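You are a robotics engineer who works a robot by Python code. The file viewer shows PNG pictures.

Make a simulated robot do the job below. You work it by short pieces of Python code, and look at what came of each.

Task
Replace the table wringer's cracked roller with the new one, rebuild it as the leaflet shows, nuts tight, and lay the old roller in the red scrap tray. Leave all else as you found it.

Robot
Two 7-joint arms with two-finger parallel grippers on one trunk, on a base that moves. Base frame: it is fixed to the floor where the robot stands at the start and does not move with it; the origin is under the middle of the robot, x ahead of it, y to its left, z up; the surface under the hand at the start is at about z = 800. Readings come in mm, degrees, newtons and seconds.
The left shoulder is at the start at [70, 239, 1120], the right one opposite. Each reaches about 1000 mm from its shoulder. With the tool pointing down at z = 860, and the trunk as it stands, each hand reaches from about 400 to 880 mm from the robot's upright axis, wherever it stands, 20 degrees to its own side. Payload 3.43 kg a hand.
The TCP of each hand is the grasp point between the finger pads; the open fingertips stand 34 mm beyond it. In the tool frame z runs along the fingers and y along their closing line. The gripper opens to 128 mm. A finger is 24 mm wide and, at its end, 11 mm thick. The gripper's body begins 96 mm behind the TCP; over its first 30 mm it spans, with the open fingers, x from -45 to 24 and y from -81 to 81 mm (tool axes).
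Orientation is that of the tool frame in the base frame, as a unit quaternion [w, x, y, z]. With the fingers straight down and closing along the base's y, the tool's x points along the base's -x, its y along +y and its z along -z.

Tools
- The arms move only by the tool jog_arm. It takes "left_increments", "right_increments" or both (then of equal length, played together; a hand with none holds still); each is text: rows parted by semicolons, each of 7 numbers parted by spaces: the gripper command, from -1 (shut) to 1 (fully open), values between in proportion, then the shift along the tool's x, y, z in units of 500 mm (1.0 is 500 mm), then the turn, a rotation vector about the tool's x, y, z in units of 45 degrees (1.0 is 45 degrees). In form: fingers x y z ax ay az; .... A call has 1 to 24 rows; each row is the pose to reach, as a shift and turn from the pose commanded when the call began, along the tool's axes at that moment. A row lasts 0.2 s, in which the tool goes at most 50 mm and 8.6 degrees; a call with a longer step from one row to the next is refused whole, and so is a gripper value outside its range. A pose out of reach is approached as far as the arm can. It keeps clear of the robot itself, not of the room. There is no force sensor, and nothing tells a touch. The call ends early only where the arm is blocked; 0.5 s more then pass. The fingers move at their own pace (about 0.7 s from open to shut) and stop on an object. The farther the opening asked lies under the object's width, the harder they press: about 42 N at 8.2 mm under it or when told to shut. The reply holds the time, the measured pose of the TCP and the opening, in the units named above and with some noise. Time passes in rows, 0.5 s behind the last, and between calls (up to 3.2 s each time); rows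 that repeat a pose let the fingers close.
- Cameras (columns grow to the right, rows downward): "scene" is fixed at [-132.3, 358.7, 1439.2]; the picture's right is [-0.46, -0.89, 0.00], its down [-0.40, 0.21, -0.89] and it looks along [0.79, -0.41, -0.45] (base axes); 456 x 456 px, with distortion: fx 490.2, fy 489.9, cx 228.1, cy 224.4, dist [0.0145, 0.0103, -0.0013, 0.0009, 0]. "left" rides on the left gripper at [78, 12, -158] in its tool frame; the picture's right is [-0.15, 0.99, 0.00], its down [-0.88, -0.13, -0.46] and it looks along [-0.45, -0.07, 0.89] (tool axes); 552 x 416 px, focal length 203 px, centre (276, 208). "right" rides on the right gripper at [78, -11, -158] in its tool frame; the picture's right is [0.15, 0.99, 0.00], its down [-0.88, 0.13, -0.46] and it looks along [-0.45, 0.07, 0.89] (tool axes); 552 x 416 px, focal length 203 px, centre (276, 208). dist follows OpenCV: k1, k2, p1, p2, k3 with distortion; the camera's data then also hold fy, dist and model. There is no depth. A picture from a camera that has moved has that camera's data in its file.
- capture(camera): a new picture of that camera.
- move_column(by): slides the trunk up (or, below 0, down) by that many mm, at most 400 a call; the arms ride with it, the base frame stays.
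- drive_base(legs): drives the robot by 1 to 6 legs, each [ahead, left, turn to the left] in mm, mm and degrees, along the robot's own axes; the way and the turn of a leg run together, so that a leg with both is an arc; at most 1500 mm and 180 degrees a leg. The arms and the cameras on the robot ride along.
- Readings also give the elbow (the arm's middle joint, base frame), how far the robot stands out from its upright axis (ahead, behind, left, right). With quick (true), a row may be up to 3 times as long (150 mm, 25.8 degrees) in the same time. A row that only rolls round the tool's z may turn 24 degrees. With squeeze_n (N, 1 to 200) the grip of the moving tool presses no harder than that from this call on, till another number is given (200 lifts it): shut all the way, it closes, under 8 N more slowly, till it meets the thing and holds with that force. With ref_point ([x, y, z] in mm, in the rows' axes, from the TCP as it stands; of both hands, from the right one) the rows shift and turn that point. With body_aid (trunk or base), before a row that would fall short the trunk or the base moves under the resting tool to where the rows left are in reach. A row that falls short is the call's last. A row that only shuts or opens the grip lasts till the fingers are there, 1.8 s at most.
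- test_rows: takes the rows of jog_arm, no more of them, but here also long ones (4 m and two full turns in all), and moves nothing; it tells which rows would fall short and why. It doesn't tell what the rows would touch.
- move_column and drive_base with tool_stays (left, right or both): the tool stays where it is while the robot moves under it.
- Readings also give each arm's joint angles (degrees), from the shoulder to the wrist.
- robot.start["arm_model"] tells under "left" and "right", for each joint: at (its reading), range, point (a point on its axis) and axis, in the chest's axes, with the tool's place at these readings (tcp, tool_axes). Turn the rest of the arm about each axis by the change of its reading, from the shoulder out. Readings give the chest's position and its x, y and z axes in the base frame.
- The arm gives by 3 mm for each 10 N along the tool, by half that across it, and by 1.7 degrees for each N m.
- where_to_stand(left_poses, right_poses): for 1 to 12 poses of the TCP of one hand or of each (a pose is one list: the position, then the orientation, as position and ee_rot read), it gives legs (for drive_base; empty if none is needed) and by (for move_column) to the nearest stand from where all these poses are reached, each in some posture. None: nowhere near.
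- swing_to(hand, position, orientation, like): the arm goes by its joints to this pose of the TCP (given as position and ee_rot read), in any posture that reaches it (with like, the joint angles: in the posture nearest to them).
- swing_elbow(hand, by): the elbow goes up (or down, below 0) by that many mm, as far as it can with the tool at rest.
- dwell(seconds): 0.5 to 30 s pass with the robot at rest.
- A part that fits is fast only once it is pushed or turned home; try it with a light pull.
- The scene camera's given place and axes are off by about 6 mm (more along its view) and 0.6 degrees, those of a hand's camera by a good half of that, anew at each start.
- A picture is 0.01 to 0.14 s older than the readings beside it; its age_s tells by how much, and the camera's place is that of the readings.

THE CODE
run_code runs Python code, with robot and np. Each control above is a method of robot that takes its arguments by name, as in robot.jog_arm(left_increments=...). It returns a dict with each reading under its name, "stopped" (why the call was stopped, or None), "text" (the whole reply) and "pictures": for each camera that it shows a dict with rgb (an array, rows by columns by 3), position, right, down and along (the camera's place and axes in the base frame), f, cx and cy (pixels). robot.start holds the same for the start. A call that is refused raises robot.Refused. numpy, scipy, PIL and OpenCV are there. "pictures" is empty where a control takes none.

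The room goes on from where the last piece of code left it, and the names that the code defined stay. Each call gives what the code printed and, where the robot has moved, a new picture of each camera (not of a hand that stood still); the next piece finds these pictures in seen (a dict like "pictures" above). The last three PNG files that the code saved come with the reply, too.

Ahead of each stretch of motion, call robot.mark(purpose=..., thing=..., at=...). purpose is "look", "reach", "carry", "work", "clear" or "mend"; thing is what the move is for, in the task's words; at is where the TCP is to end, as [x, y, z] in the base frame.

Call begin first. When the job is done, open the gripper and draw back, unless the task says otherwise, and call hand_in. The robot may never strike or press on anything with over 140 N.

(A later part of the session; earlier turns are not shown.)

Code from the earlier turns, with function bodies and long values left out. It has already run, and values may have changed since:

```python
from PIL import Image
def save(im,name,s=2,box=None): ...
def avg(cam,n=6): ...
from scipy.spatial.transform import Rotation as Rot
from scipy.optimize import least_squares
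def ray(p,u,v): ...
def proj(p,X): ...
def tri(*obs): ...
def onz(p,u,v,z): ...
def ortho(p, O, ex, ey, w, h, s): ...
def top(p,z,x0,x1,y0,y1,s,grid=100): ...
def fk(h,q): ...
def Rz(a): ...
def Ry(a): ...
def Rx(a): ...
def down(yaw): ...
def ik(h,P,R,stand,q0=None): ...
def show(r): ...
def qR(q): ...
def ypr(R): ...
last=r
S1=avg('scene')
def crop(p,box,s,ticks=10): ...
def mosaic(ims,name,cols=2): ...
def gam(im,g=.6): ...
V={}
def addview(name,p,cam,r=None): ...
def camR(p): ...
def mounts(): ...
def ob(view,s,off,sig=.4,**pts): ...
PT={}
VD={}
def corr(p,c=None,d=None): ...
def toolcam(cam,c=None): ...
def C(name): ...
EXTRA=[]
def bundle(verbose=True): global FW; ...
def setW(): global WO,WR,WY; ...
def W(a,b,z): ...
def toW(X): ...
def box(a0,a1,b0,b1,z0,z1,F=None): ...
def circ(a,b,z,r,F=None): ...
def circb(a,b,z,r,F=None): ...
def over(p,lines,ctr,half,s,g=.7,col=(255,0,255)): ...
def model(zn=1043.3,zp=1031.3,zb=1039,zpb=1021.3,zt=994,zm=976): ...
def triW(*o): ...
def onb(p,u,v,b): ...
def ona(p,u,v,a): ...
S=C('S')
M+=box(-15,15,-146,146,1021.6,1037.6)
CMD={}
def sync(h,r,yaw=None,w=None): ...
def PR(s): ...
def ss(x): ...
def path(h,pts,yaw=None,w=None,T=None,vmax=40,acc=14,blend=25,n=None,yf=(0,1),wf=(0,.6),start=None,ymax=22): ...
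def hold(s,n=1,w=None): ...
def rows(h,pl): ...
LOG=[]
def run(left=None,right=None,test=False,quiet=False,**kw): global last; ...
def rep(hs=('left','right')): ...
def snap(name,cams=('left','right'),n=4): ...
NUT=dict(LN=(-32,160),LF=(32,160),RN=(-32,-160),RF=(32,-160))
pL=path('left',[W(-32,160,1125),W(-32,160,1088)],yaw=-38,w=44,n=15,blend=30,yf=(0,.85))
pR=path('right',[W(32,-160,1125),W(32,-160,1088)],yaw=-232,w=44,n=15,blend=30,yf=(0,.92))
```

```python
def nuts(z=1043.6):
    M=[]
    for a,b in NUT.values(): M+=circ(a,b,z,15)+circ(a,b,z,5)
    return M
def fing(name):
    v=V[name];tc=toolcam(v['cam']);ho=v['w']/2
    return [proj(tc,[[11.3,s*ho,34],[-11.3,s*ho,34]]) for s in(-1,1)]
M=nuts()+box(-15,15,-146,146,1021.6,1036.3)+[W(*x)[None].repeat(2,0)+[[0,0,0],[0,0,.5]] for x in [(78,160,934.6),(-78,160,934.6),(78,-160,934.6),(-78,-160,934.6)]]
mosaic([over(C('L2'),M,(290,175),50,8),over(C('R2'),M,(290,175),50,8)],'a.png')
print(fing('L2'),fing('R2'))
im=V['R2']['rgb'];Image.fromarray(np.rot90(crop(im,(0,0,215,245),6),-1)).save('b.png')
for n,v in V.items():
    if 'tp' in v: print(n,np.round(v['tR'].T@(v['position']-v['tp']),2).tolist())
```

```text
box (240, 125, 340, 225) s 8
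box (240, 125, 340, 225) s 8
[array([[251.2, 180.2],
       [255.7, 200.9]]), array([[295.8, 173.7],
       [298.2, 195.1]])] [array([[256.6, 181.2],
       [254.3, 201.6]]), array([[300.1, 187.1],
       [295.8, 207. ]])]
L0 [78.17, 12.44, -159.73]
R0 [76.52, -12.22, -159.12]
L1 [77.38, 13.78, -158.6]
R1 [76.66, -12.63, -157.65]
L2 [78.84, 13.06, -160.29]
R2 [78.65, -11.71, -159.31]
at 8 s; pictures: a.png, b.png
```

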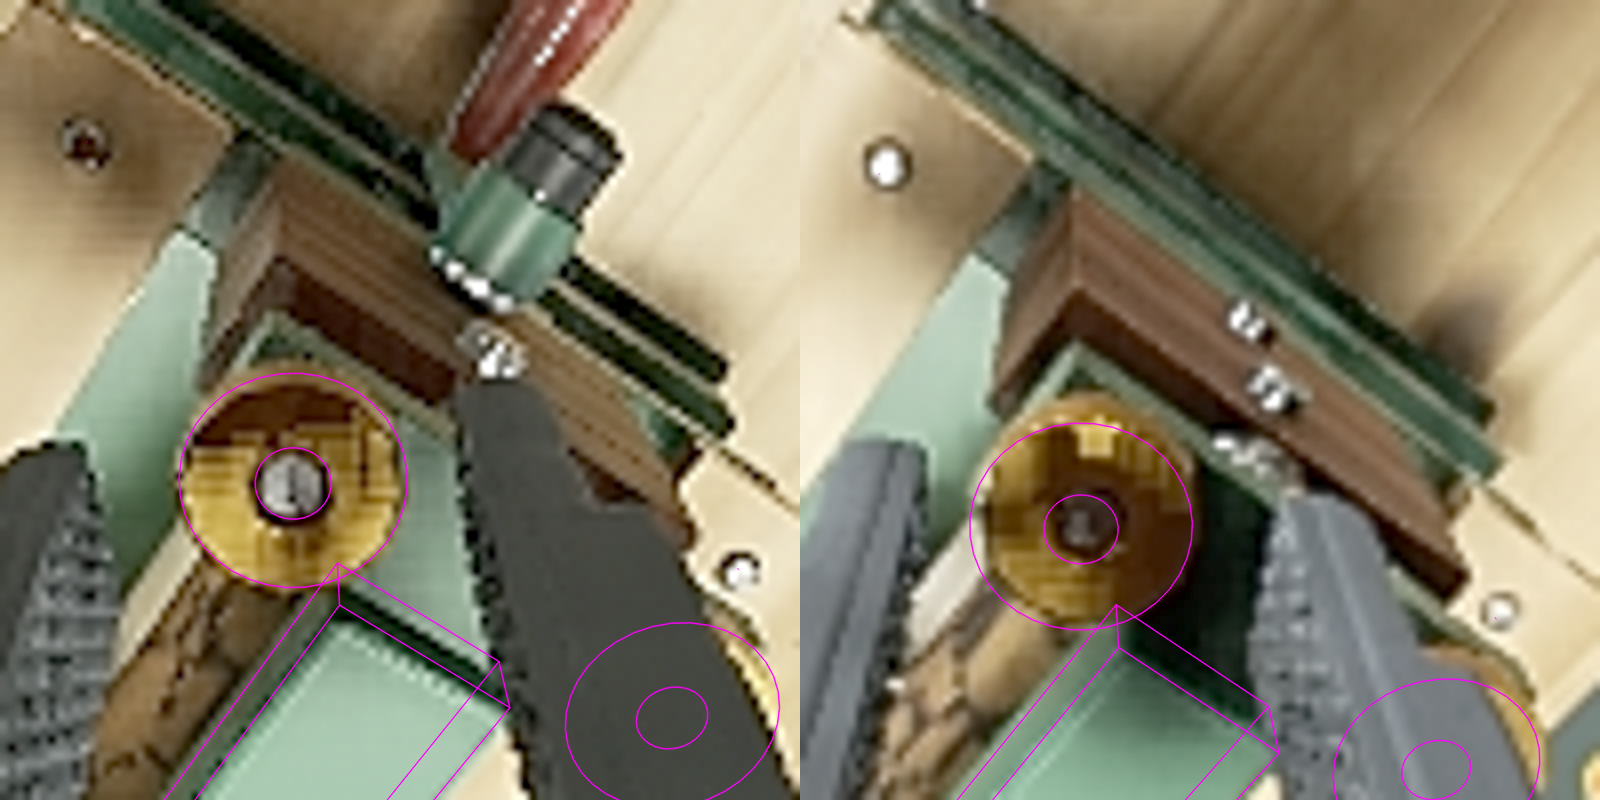

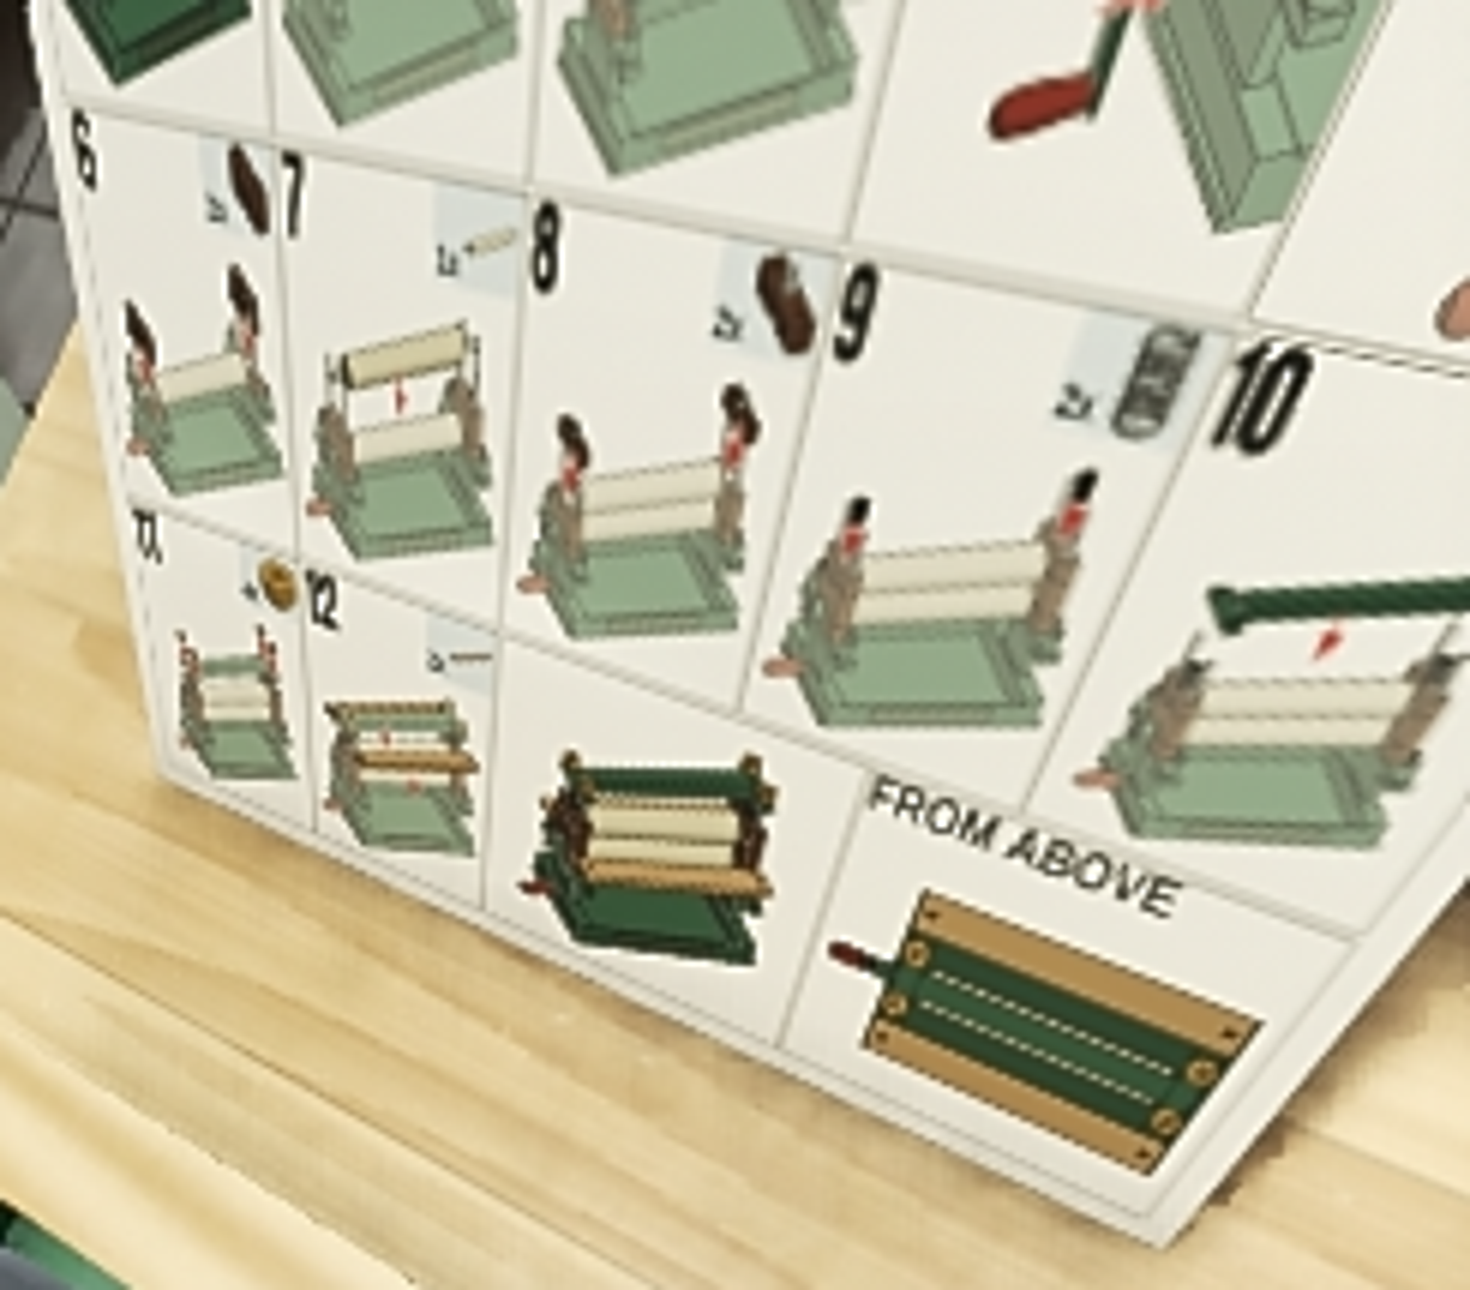

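```python
ob('L2',8,(240,125),LN=(292,485),pinLN=(85,143),pinLF=(740,571))
ob('R2',8,(240,125),RF=(279,523),pinRF=(88,165),pinRN=(700,610))
print(proj(C('R2'),PT['matFL']),proj(C('R2'),PT['r1f']),proj(C('R2'),PT['r1n']),proj(C('R2'),PT['matNL']))
mosaic([crop(V['R2'],(225,0,255,30),16),crop(V['R2'],(330,5,360,35),16),crop(V['R2'],(410,90,440,120),16)],'a.png',3)
mounts();bundle(['LN','LF','RN','RF']);print({k:v.round(2).tolist() for k,v in VD.items()})
def toolof(name):
    p=C(name);tc=toolcam(p['cam']);R=camR(p)@camR(tc).T;return p['position']-R@tc['position'],R
for n in V:
    if 'tp' in V[n]: print(n,toW(toolof(n)[0]),toW(V[n]['tp']),np.round(ypr(toolof(n)[1]),2).tolist())
```

```text
[235.   17.3] [343.3  19.9] [423.3 106.2] [391.8 157.3]
cost 25.00232662210433 233 FW [11.3 33.8]
left [0.92, 2.72, 6.48, -0.02, -0.43, -0.05] [0.53, 0.64, 0.85, 0.15, 0.12, 0.09]
right [0.05, -3.85, -0.98, 0.14, -0.0, 0.02] [0.55, 0.68, 0.84, 0.15, 0.12, 0.09]
scene [6.21, 3.08, 4.22, 0.33, 0.23, -0.05] [2.28, 3.11, 2.32, 0.21, 0.14, 0.2]
LF [ 518.5  206.1 1042.6] [0.5 0.5 1.1]
LN [ 455.3  194.9 1043.1] [0.4 0.5 1.2]
RF [ 573.8 -109.1 1042.9] [0.5 0.5 1. ]
RN [ 510.9 -120.4 1043.3] [0.5 0.5 1.1]
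[]
{'L0': [0.25, 0.18, -0.09, 0.01, -0.08, 0.01], 'L1': [-0.24, -0.36, 0.04, -0.06, 0.07, 0.0], 'R0': [-0.1, 0.16, 0.04, 0.02, 0.02, 0.08], 'R1': [0.1, -0.03, 0.1, 0.01, -0.0, -0.05], 'L2': [-0.01, 0.02, -0.05, 0.01, 0.01, -0.01], 'R2': [0.01, 0.04, -0.01, 0.03, -0.0, -0.01]}
L0 [ 112.2  227.1 1147.9] [ 111.9  227.4 1147.8] [0.12, 0.03, -0.05]
R0 [ -44.4 -183.3 1119. ] [ -45.  -183.7 1118.6] [0.12, -0.15, -0.04]
L1 [  89.4  109.5 1247.3] [  89.3  109.2 1248.4] [10.07, -0.14, -0.07]
R1 [   4.8 -321.1 1217.9] [   4.1 -320.7 1218.9] [10.0, -0.12, 0.01]
L2 [ -34.2  161.1 1088.7] [ -33.8  160.9 1087.9] [-38.16, 0.06, -0.36]
R2 [  31.2 -161.1 1088.9] [  30.7 -160.  1088.2] [127.93, -0.21, -0.17]
at 8 s; pictures: a.png
```

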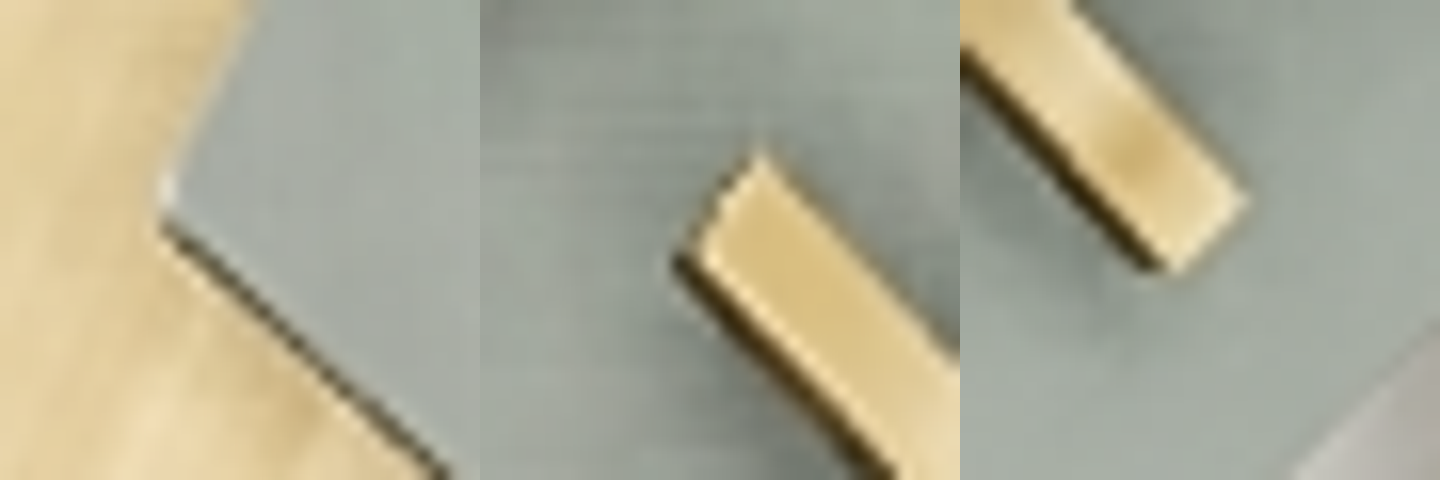

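```python
ob('R2',16,(225,0),sig=.5,matFL=(162,212));ob('R2',16,(330,5),sig=.6,r1f=(248,200));ob('R2',16,(410,90),sig=.6,r1n=(252,240))
EXTRA[:]=[lambda p:np.array([p['LN'][2]-p['LF'][2],p['RN'][2]-p['RF'][2],p['LN'][2]-p['RN'][2]])/.3, lambda p:(p['LF']-p['LN']-p['RF']+p['RN'])/.2]
bundle(['LN','LF','RN','RF','matFL','matNL','r1f']);setW();print(WO,WY)
for n in NUT: print(n,toW(PT[n]))
for h,n in(('left','L2'),('right','R2')):
    p,R=toolof(n);print(toW(p),toW(CMD[h]['p']));CMD[h]['p']=(2*p+V[n]['tp'])/3
ZN=np.mean([PT[n][2] for n in NUT]);print(ZN)
ZG=ZN+34-5.6
pL=path('left',[W(-32,160,ZG)],acc=6);pR=path('right',[W(32,-160,ZG)],yaw=-258,acc=6)
n=max(len(pL),len(pR));pL+=hold(pL[-1],n-len(pL));pR+=hold(pR[-1],n-len(pR))
pL+=hold(pL[-1],3,w=0);pR+=hold(pR[-1],3,w=0)
run(pL,pR);snap('3')
M=nuts(ZN)
mosaic([over(C('L3'),M,(280,190),50,8),over(C('R3'),M,(280,190),50,8)],'a.png')
print([l for l in last['text'].split('\n') if 'allow' in l])
```

```text
cost 27.64574376197073 245 FW [11.3 33.7]
left [1.03, 2.51, 6.42, -0.08, -0.46, -0.07] [0.47, 0.61, 0.84, 0.14, 0.11, 0.09]
right [0.07, -4.37, -1.1, 0.0, -0.01, -0.01] [0.43, 0.58, 0.84, 0.11, 0.09, 0.09]
scene [6.53, 4.39, 4.62, 0.43, 0.21, -0.01] [2.26, 2.9, 2.27, 0.19, 0.14, 0.18]
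LF [ 518.5  206.1 1043. ] [0.4 0.4 0.9]
LN [ 455.4  194.8 1043.1] [0.4 0.4 0.9]
RF [ 574.  -109.1 1043.1] [0.4 0.4 0.9]
RN [ 511.  -120.4 1043.2] [0.4 0.4 0.9]
matFL [ 773.8 -210.3  804.8] [1.2 1.  2.5]
matNL [ 383.2 -281.5  803.4] [1.1 1.3 2.9]
r1f [ 644.9 -333.3  816.8] [1.  1.6 3.3]
[]
[514.7  42.8   0. ] 9.991581093450398
LN [ -32.   159.9 1043.1]
LF [  32.   160.1 1043. ]
RN [ -32.  -160.1 1043.2]
RF [  32.  -159.9 1043.1]
[ -34.5  161.4 1088.8] [ -32.4  160.3 1088. ]
[  30.8 -160.7 1088.7] [  31.4 -159.7 1088. ]
1043.1004810872273
left t 10.6 W [ -31.9  160.6 1072.4] err [0.1 0.6 0.9] yaw -38.0 rerr [-0.36, 0.07, -0.17] w 28.9 q [104, 65, -91, 126, -79, 95, -166]
right t 10.6 W [  30.9 -159.3 1070.3] err [-1.1  0.7 -1.2] yaw -258.0 rerr [-0.08, 0.09, -0.07] w 28.8 q [131, 5, -129, 104, -50, 55, 159]
box (230, 140, 330, 240) s 8
box (230, 140, 330, 240) s 8
["left joints allow a turn about the tool's z of: [0.0, -340.0]", "right joints allow a turn about the tool's z of: [30.0, -350.0]"]
at 11 s; pictures: scene, right, left, a.png
```

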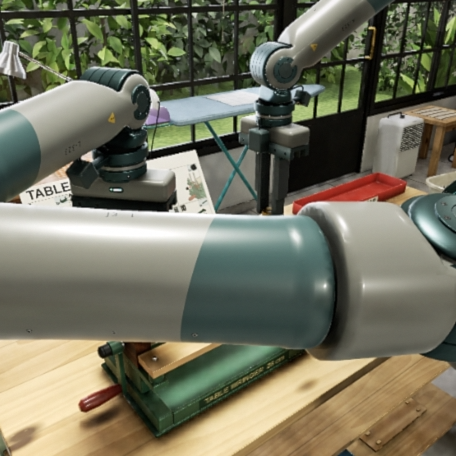

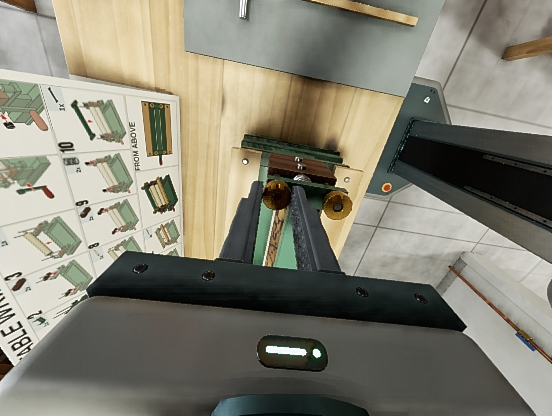

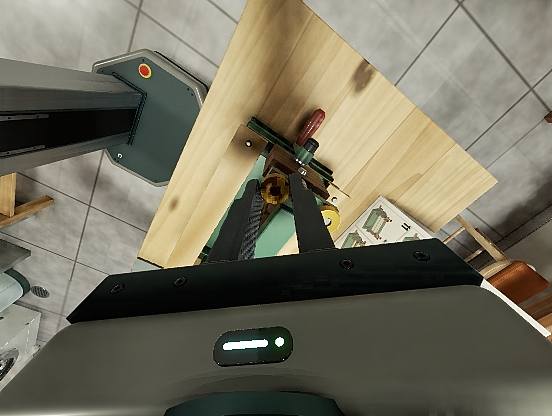

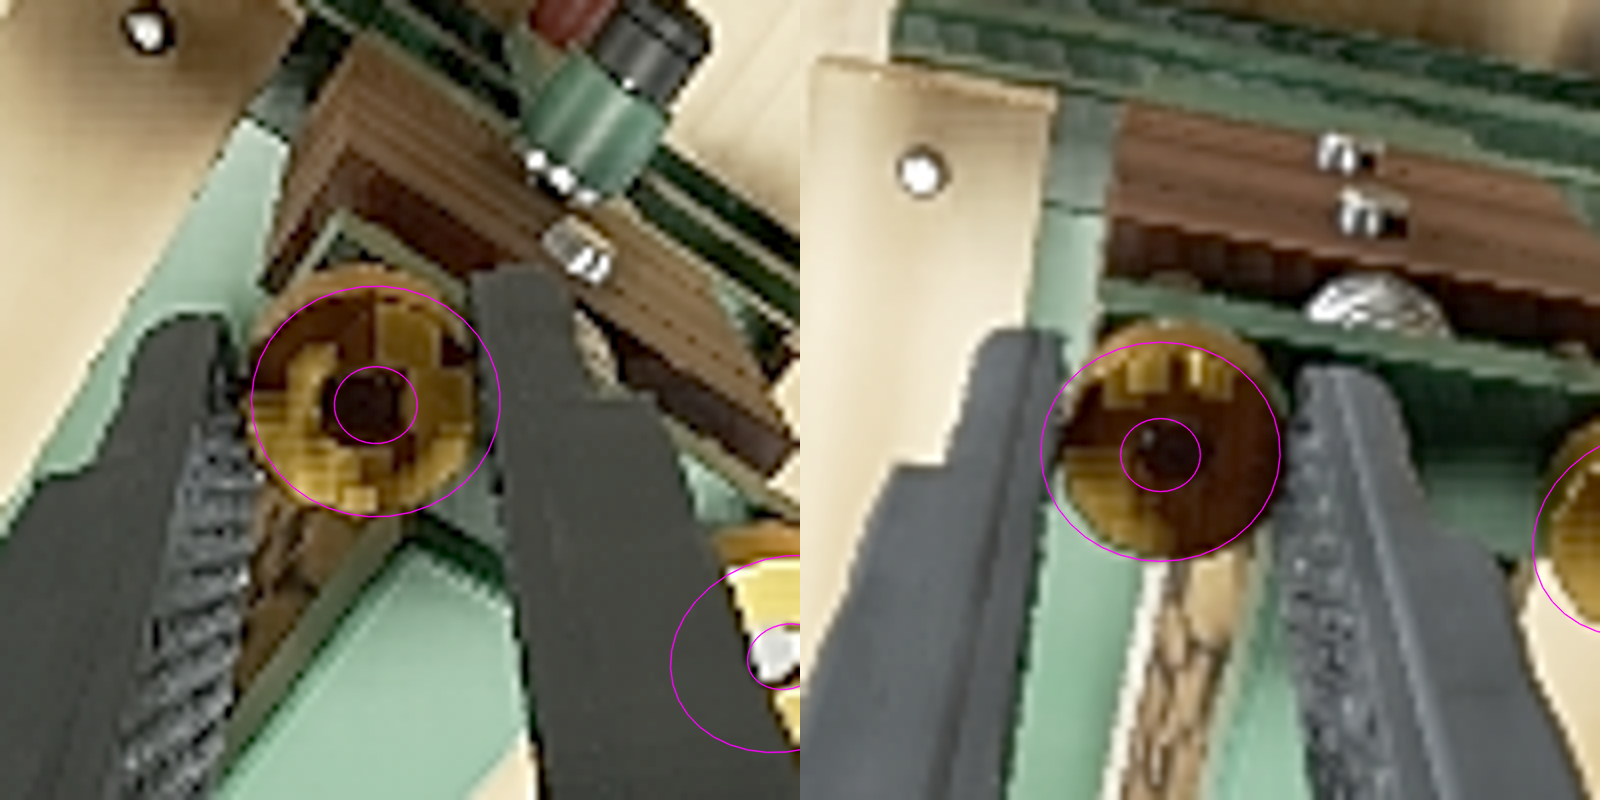

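```python
def intool(cam,u,v,z): return onz(toolcam(cam),u,v,z)
print(intool('left',275.25,190.6,28.4),intool('right',275.9,196.9,28.4))
robot.mark(purpose='work',thing='nuts (unscrew left near, right far)',at=W(32,-160,ZG+2).tolist())
def screw(h,dyaw,dz,n=None,step=22):
    s=CMD[h] if isinstance(h,str) else h
    n=n or int(np.ceil(abs(dyaw)/step))+2
    wts=np.ones(n)
    if n>4: wts[0]=.3;wts[1]=.7;wts[-1]=.35;wts[-2]=.75
    f=np.cumsum(wts)/wts.sum()
    return [dict(s,p=s['p']+[0,0,dz*x],yaw=s['yaw']+dyaw*x) for x in f]
run(screw('left',326,2),screw('right',326,2));snap('4')
mosaic([over(C('L4'),M,(280,190),50,8),over(C('R4'),M,(280,190),50,8)],'a.png')
```

```text
[-0.8  0.2 28.4] [-0.3 -0.9 28.4]
left t 14.6 W [ -34.3  166.2 1075.6] err [-2.3  6.2  2.1] yaw 288.0 rerr [0.56, -0.41, 0.23] w 26.8 q [119, 63, -109, 126, -77, 88, 159]
right t 14.6 W [  16.2 -144.6 1076.4] err [-15.8  15.4   2.9] yaw 68.0 rerr [3.16, 1.91, 0.87] w 0.0 q [100, 16, -88, 104, -78, 88, -150]
box (230, 140, 330, 240) s 8
box (230, 140, 330, 240) s 8
at 15 s; pictures: scene, right, left, a.png
```

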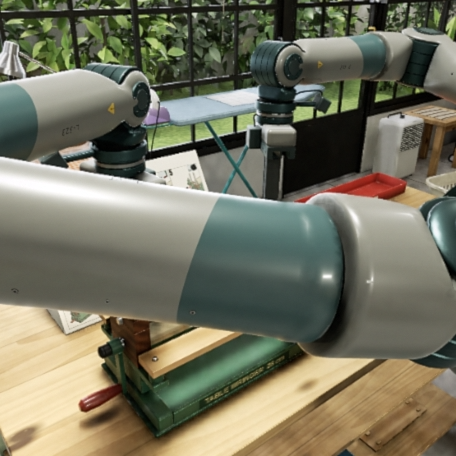

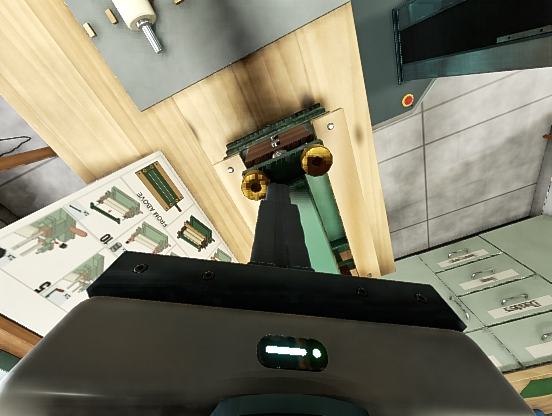

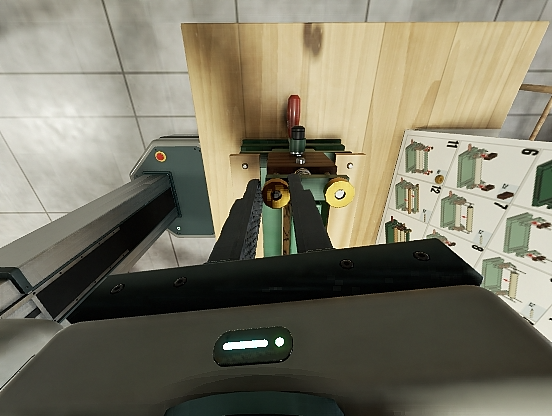

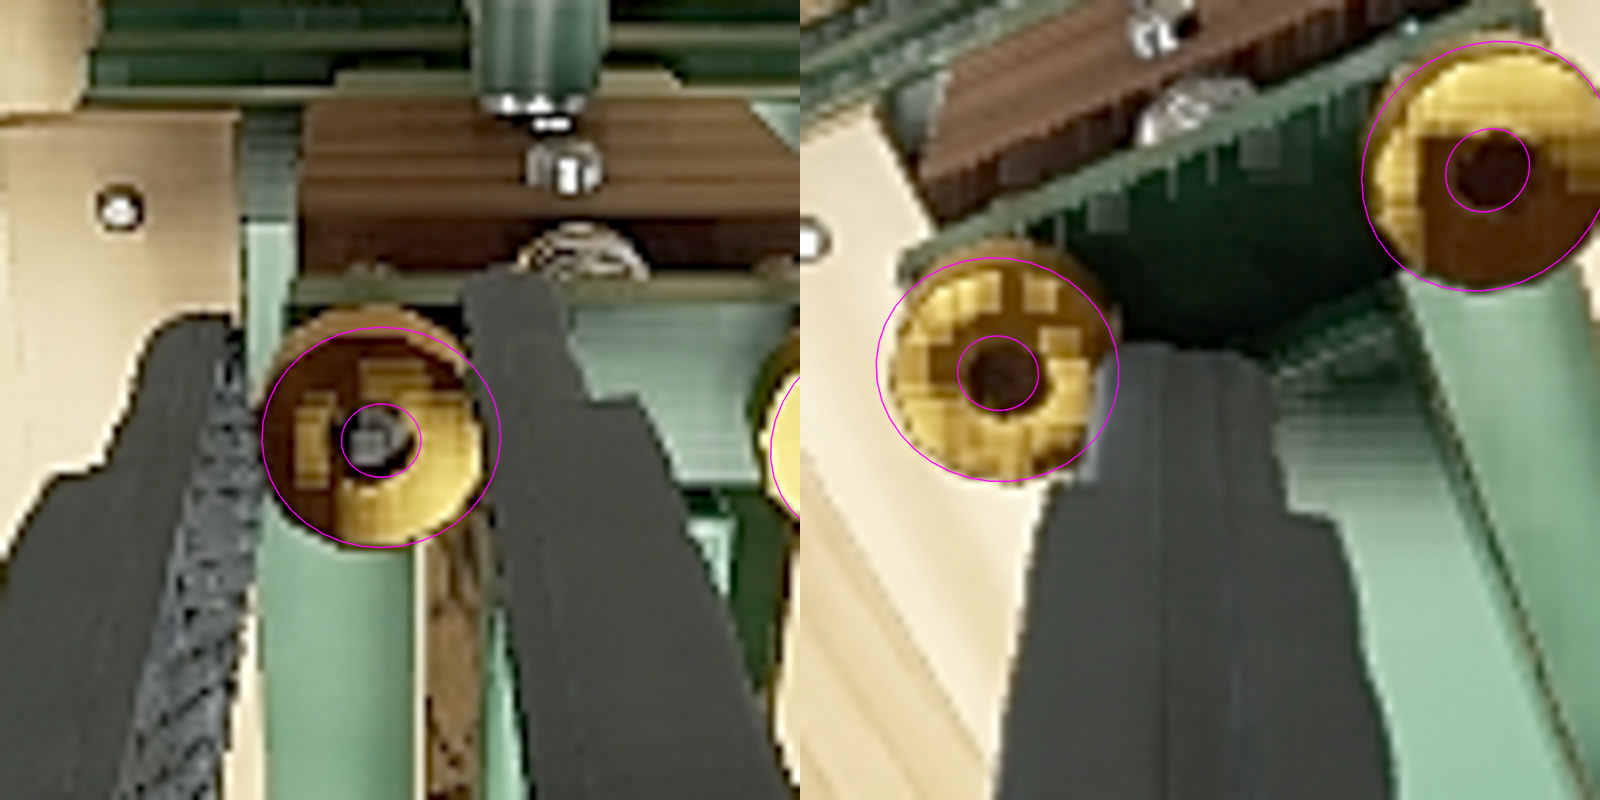

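```python
print(last['text'])
snap('4',n=12)
mosaic([gam(crop(V['L3'],(255,170,297,215),16),.55),gam(crop(V['L4'],(255,170,297,215),16),.55),gam(crop(V['R3'],(255,172,297,217),16),.55),gam(crop(V['R4'],(236,164,278,209),16),.55)],'a.png')
for n in('L3','L4','R3','R4'): print(n,toW(toolof(n)[0]),toW(V[n]['tp']))
mosaic([gam(crop(V['R4'],(215,100,365,280),8),.55)],'b.png',1)
```

```text
clock: 14.6
left_position: [452.1, 200.6, 1075.6]
left_ee_rot: [-0.001, 0.586, 0.81, 0.006]
left_grip_width: 26.8
left_joint angles: [118.6, 62.7, -109.3, 126.0, -76.8, 88.5, 159.3]
left_elbow: [218.4, 429.3, 1317.1]
right_position: [555.8, -96.8, 1076.4]
right_ee_rot: [-0.004, -0.565, 0.824, 0.032]
right_grip_width: 0.0
right_joint angles: [100.0, 16.2, -88.5, 104.5, -77.5, 88.3, -150.3]
right_elbow: [588.8, -454.9, 1293.2]
left joints allow a turn about the tool's z of: [330.0, -10.0]
right joints allow a turn about the tool's z of: [360.0, -20.0]
trunk travel left (down, up): [-701.0, 239.0]
robot x, y, heading: [54.5, -215.4, 9.7]
stands out: [588.0, 299.0, 694.0, 375.0]
chest position: [51.5, -206.6, 1220.7]
chest axes: [[0.985, 0.1724, 0.0012], [-0.1724, 0.985, -0.0083], [-0.0026, 0.008, 1.0]]
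L3 [ -33.8  159.4 1070.1] [ -31.9  160.6 1072.4]
L4 [ -34.8  167.1 1075.7] [ -34.3  166.2 1075.6]
R3 [  30.4 -160.5 1071.7] [  30.9 -159.3 1070.3]
R4 [  16.6 -144.3 1075.9] [  16.2 -144.6 1076.4]
at 15 s; pictures: a.png, b.png
```

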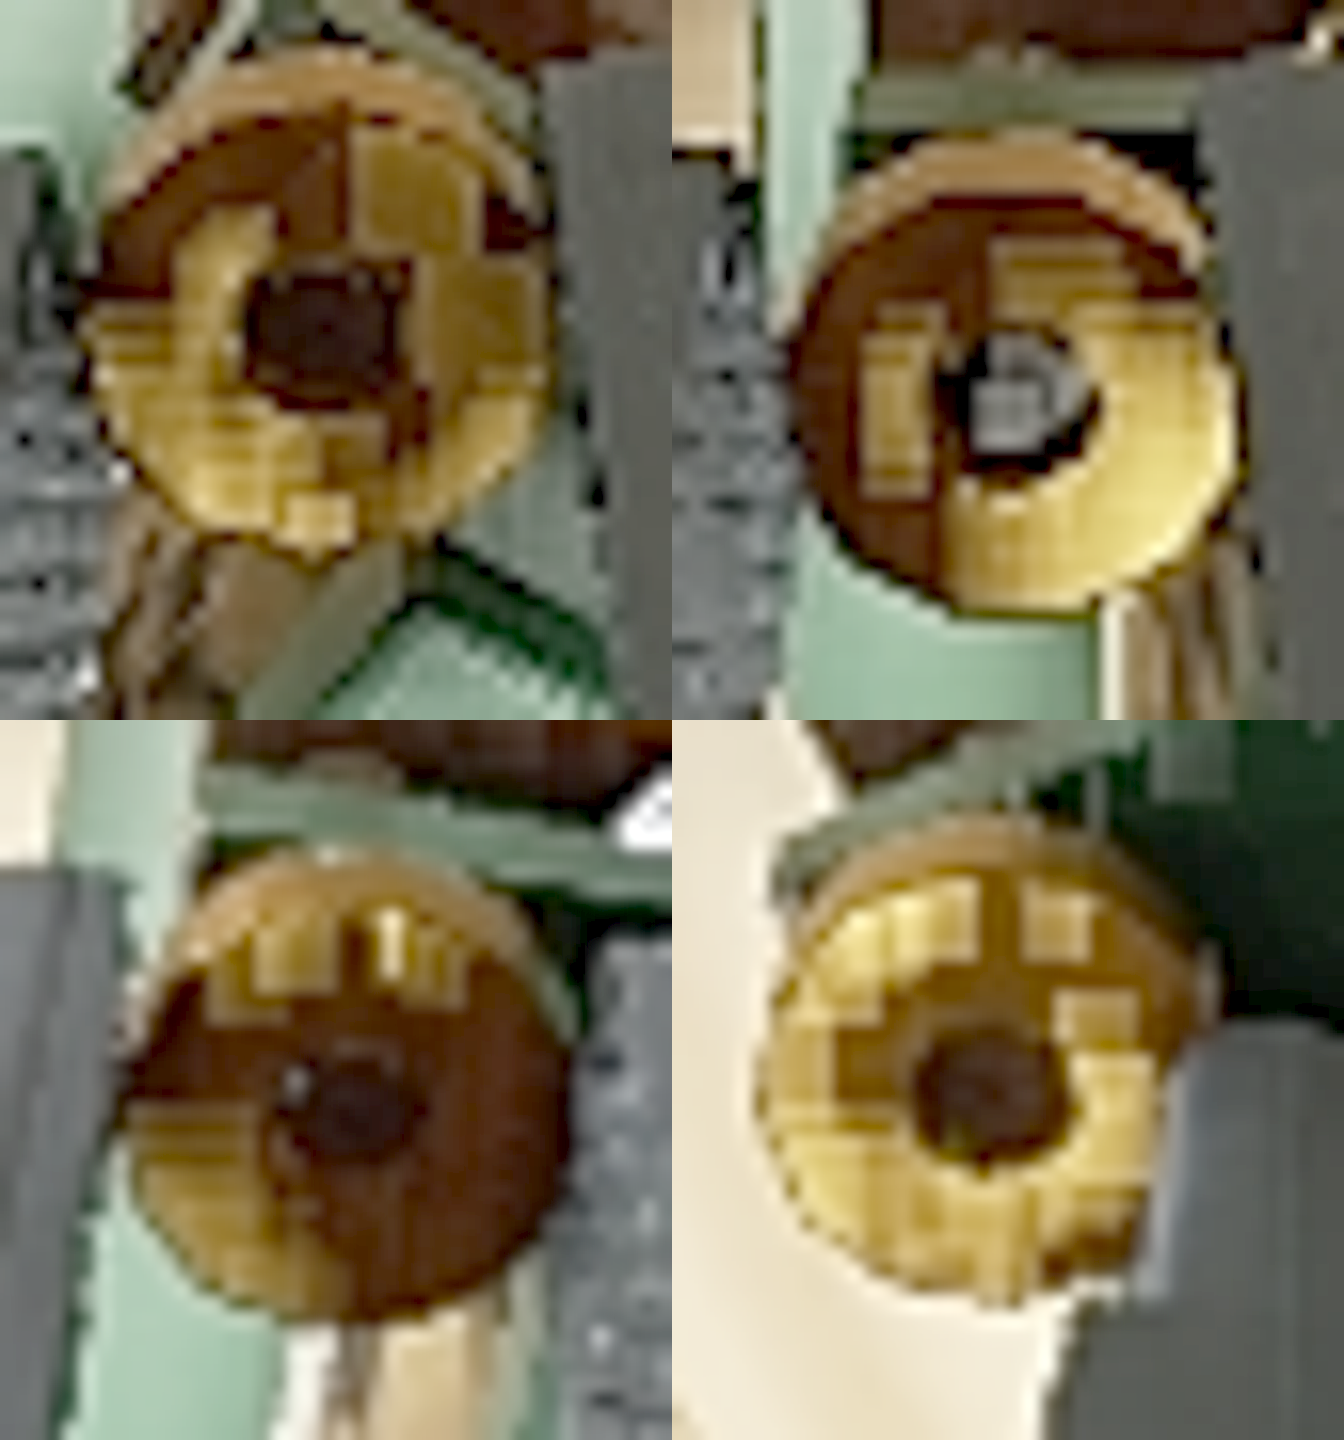

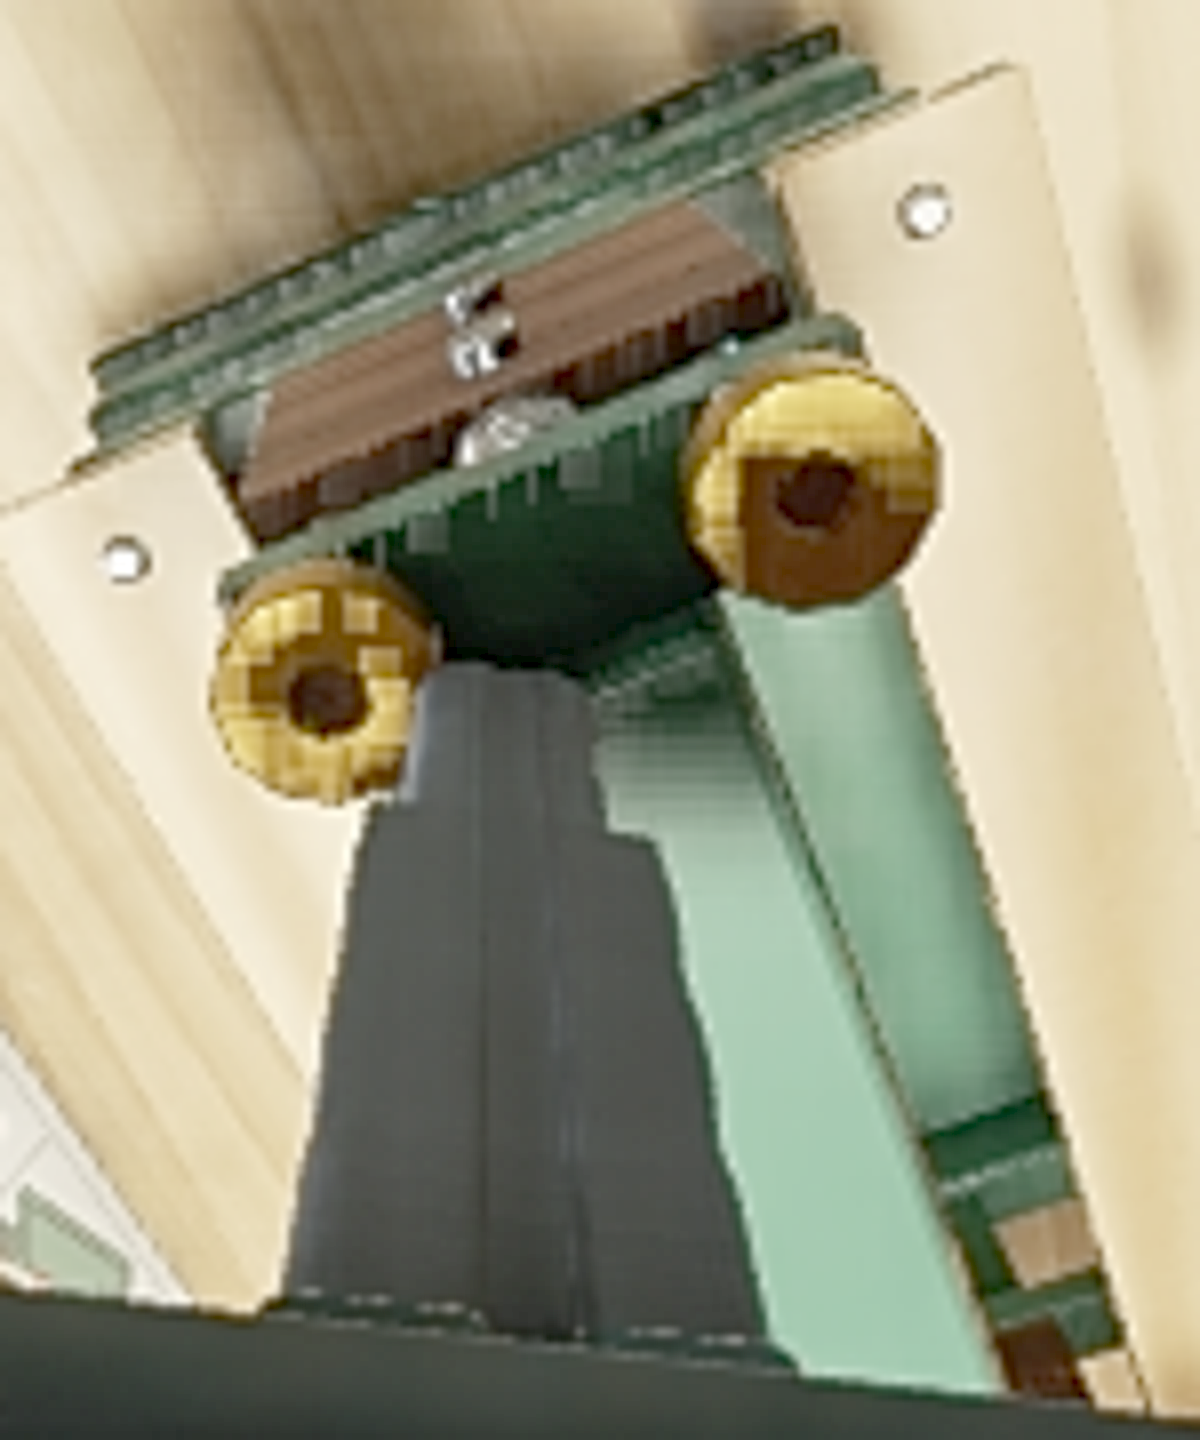

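```python
def locate(name,obs,sp=.8,sr=.1):
    v=V[name]
    def f(d):
        p=corr(v,None,d);return np.concatenate([(proj(p,PT[k] if isinstance(k,str) else k)-uv)/.3 for k,uv in obs]+[d[:3]/sp,d[3:]/sr])
    s=least_squares(f,np.zeros(6));VD[name]=s.x;print(name,'d',s.x.round(2).tolist(),'res',(s.fun[:-6]*.3).round(1),'tool',toW(toolof(name)[0]))
def zon(name,nut,uv):
    s=least_squares(lambda z:proj(C(name),W(*NUT[nut],z[0]))-uv,[1043.]);return s.x[0].round(1),s.fun
mosaic([gam(crop(V['L4'],(235,155,365,215),10),.7),gam(crop(V['R3'],(235,150,365,220),10),.7),gam(crop(V['L2'],(235,135,365,205),10),.7)],'a.png',1)
locate('R4',[('RN',(316.9,161.25)),('pinRF',(215+125/8,100+560/8)),('pinRN',(215+925/8,100+212/8))]);print(zon('R4','RF',(256.06,187.4)))
```

```text
R4 d [0.66, -0.11, -0.24, -0.06, -0.03, -0.02] res [-0.   0.2  0.1 -0.2 -0.1 -0.2] tool [  17.3 -144.7 1075.6]
(np.float64(1044.1), array([-0.5, -0. ]))
at 15 s; pictures: none, as the robot has not moved
```

```python
mosaic([gam(crop(V['L4'],(235,155,365,215),10),.7),gam(crop(V['R3'],(235,150,365,220),10),.7)],'d.png',1)
```

```text
at 15 s; pictures: d.png
```

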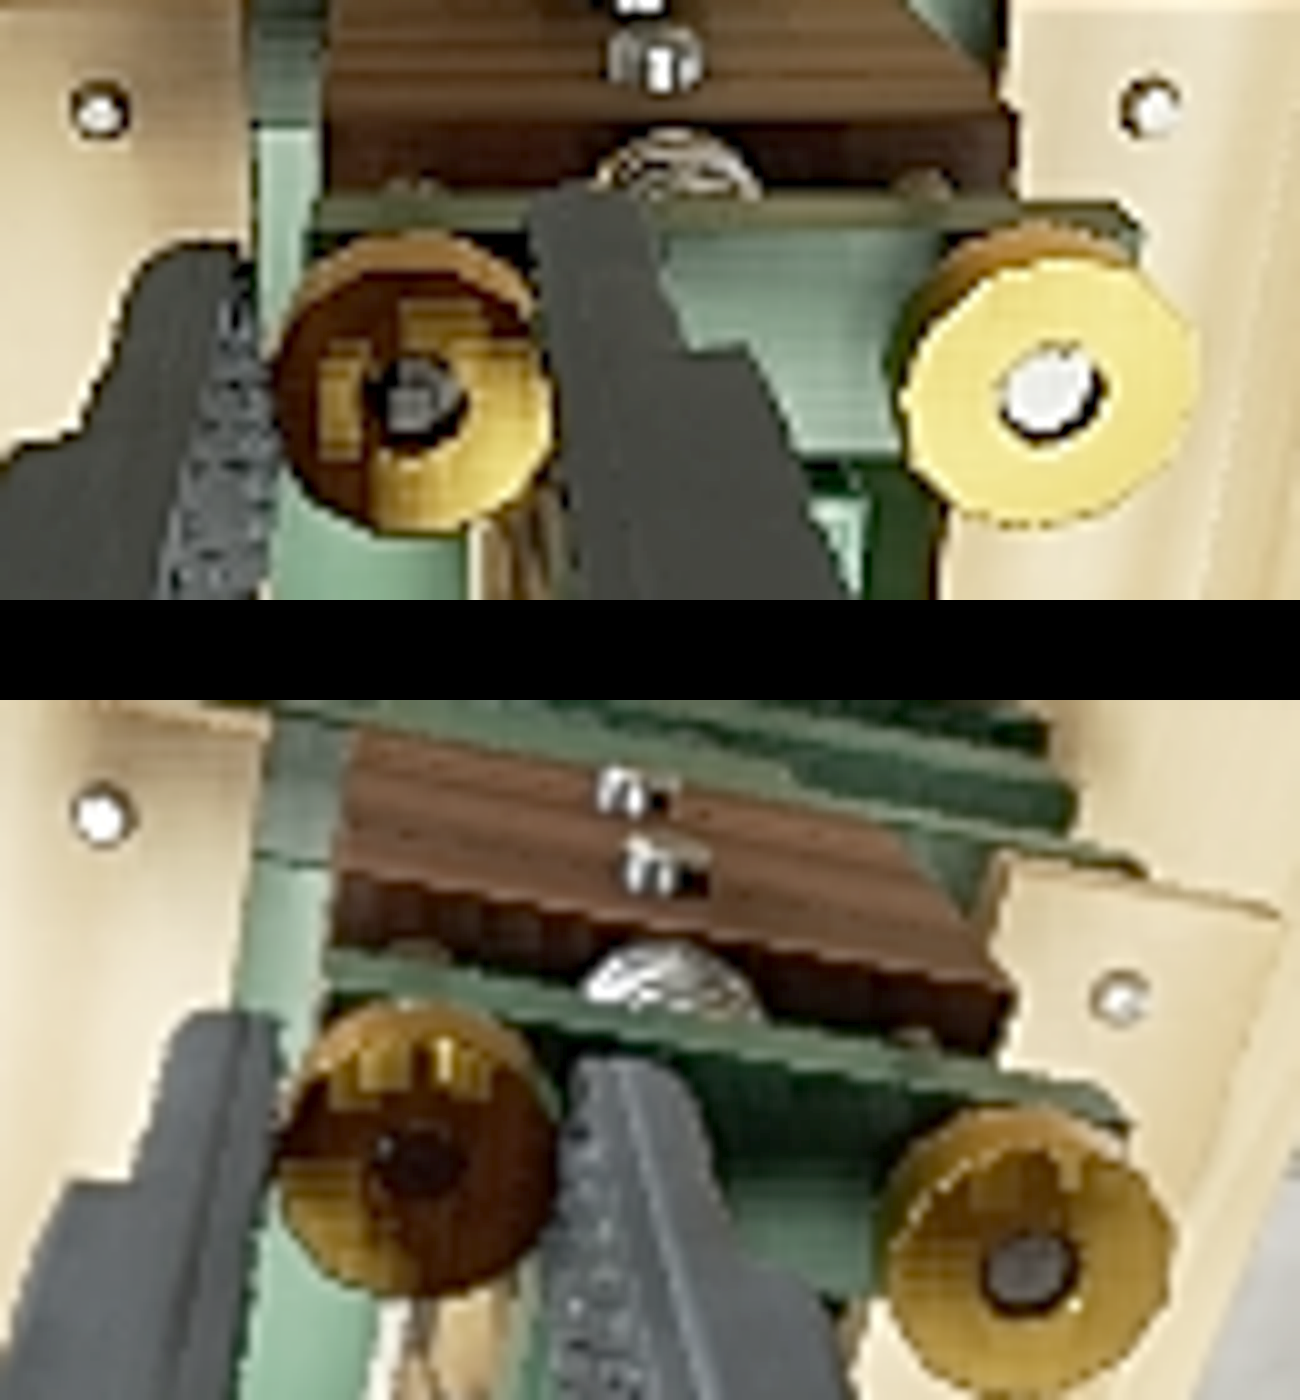

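```python
robot.mark(purpose='mend',thing='nut (right far): ease off and grip anew',at=W(32,-160,1086).tolist())
pR=path('right',[W(13,-141,1076),W(13,-141,1090)],acc=10,blend=4,n=5)
pL=hold(CMD['left'],1,w=42)
pR+=path('right',[W(32,-160,1086)],yaw=-215,w=42,start=pR[-1],n=16)
pL+=hold(pL[-1],3)+path('left',[W(-32,160,1075)],yaw=-20,start=pL[-1],n=17)
print(len(pL),len(pR))
run(pL,pR);snap('5')
print(last['chest position'],last['chest axes'])
mosaic([gam(crop(V['L5'],(235,135,365,215),8),.7),gam(crop(V['R5'],(235,135,365,215),8),.7)],'d.png',1)
```

```text
22 22
left t 19.8 W [ -31.7  160.1 1073.2] err [ 0.3  0.1 -1.8] yaw -20.0 rerr [-0.07, 0.15, -0.04] w 41.5 q [104, 65, -92, 126, -79, 95, -148]
right t 19.8 W [  31.3 -159.6 1086.4] err [-0.7  0.4  0.4] yaw -215.0 rerr [0.0, 0.26, -0.17] w 41.5 q [129, 7, -125, 103, -53, 59, 118]
[58.2, -212.3, 1223.6] [[0.985, 0.1726, -0.0038], [-0.1726, 0.985, -0.0015], [0.0034, 0.0021, 1.0]]
at 20 s; pictures: scene, right, left, d.png
```

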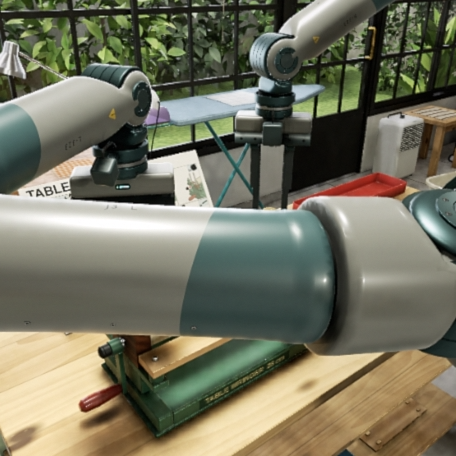

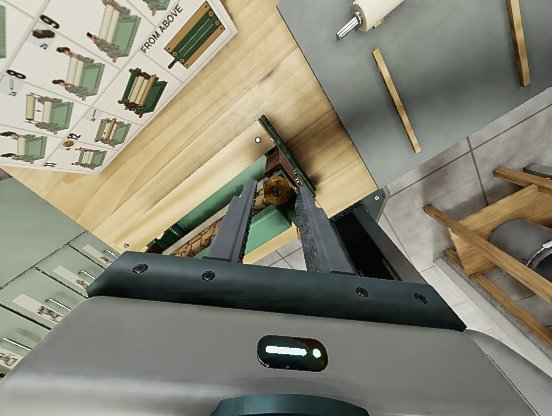

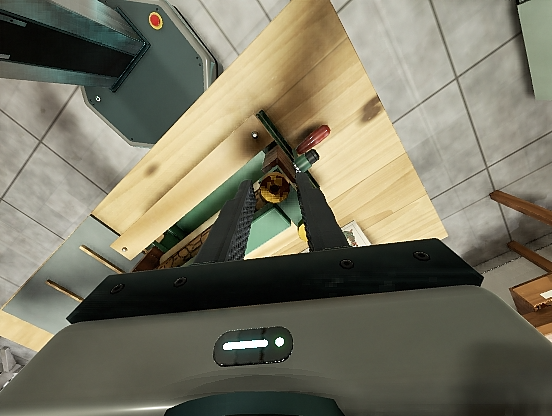

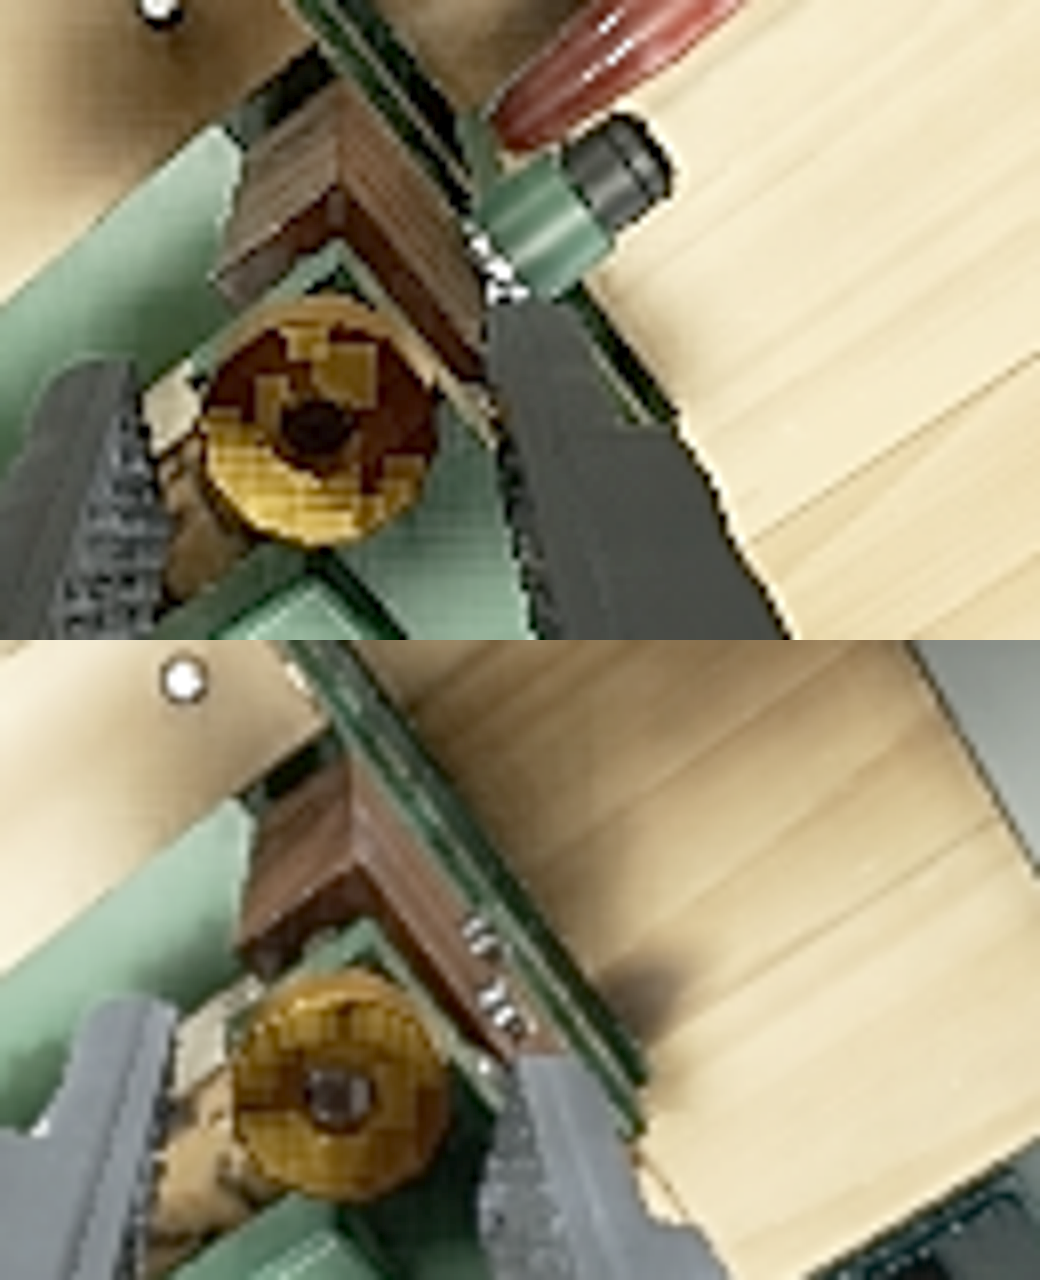

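```python
print(intool('left',235+320/8,135+428/8,1075-1045.6),intool('right',235+340/8,135+(1097-640)/8,1086-1044))
print(proj(C('R5'),PT['pinRF']),(235+183/8,135+40/8),proj(C('L5'),PT['pinLN']),(235+160/8,135))
robot.mark(purpose='work',thing='nuts (unscrew left near, right far)',at=W(32,-160,1076).tolist())
pR=path('right',[W(32.5,-160,1074.2)],acc=6);pL=hold(CMD['left'],len(pR))
pL+=hold(pL[-1],2,w=0);pR+=hold(pR[-1],2,w=0)
pL+=screw(pL[-1],135,0,step=14);pR+=screw(pR[-1],135,0,step=14)
run(pL,pR);print(last['chest position'],last['chest axes'])
```

```text
[ 1.   0.2 29.4] [-0.6  0.9 42. ]
[258.  140.6] (257.875, 140.0) [254.8 135. ] (255.0, 135)
left t 24.3 W [ -32.4  157.7 1076.6] err [-0.4 -2.3  1.6] yaw 115.0 rerr [-0.32, -0.01, -0.09] w 27.0 q [108, 65, -97, 126, -78, 93, -13]
right t 24.3 W [  31.8 -154.6 1075.5] err [-0.7  5.4  1.3] yaw -80.0 rerr [0.72, -0.14, 0.23] w 26.7 q [113, 14, -105, 104, -70, 75, -6]
[57.8, -212.1, 1225.1] [[0.985, 0.1726, -0.0031], [-0.1726, 0.985, -0.0023], [0.0026, 0.0028, 1.0]]
at 24 s; pictures: scene, right, left
```

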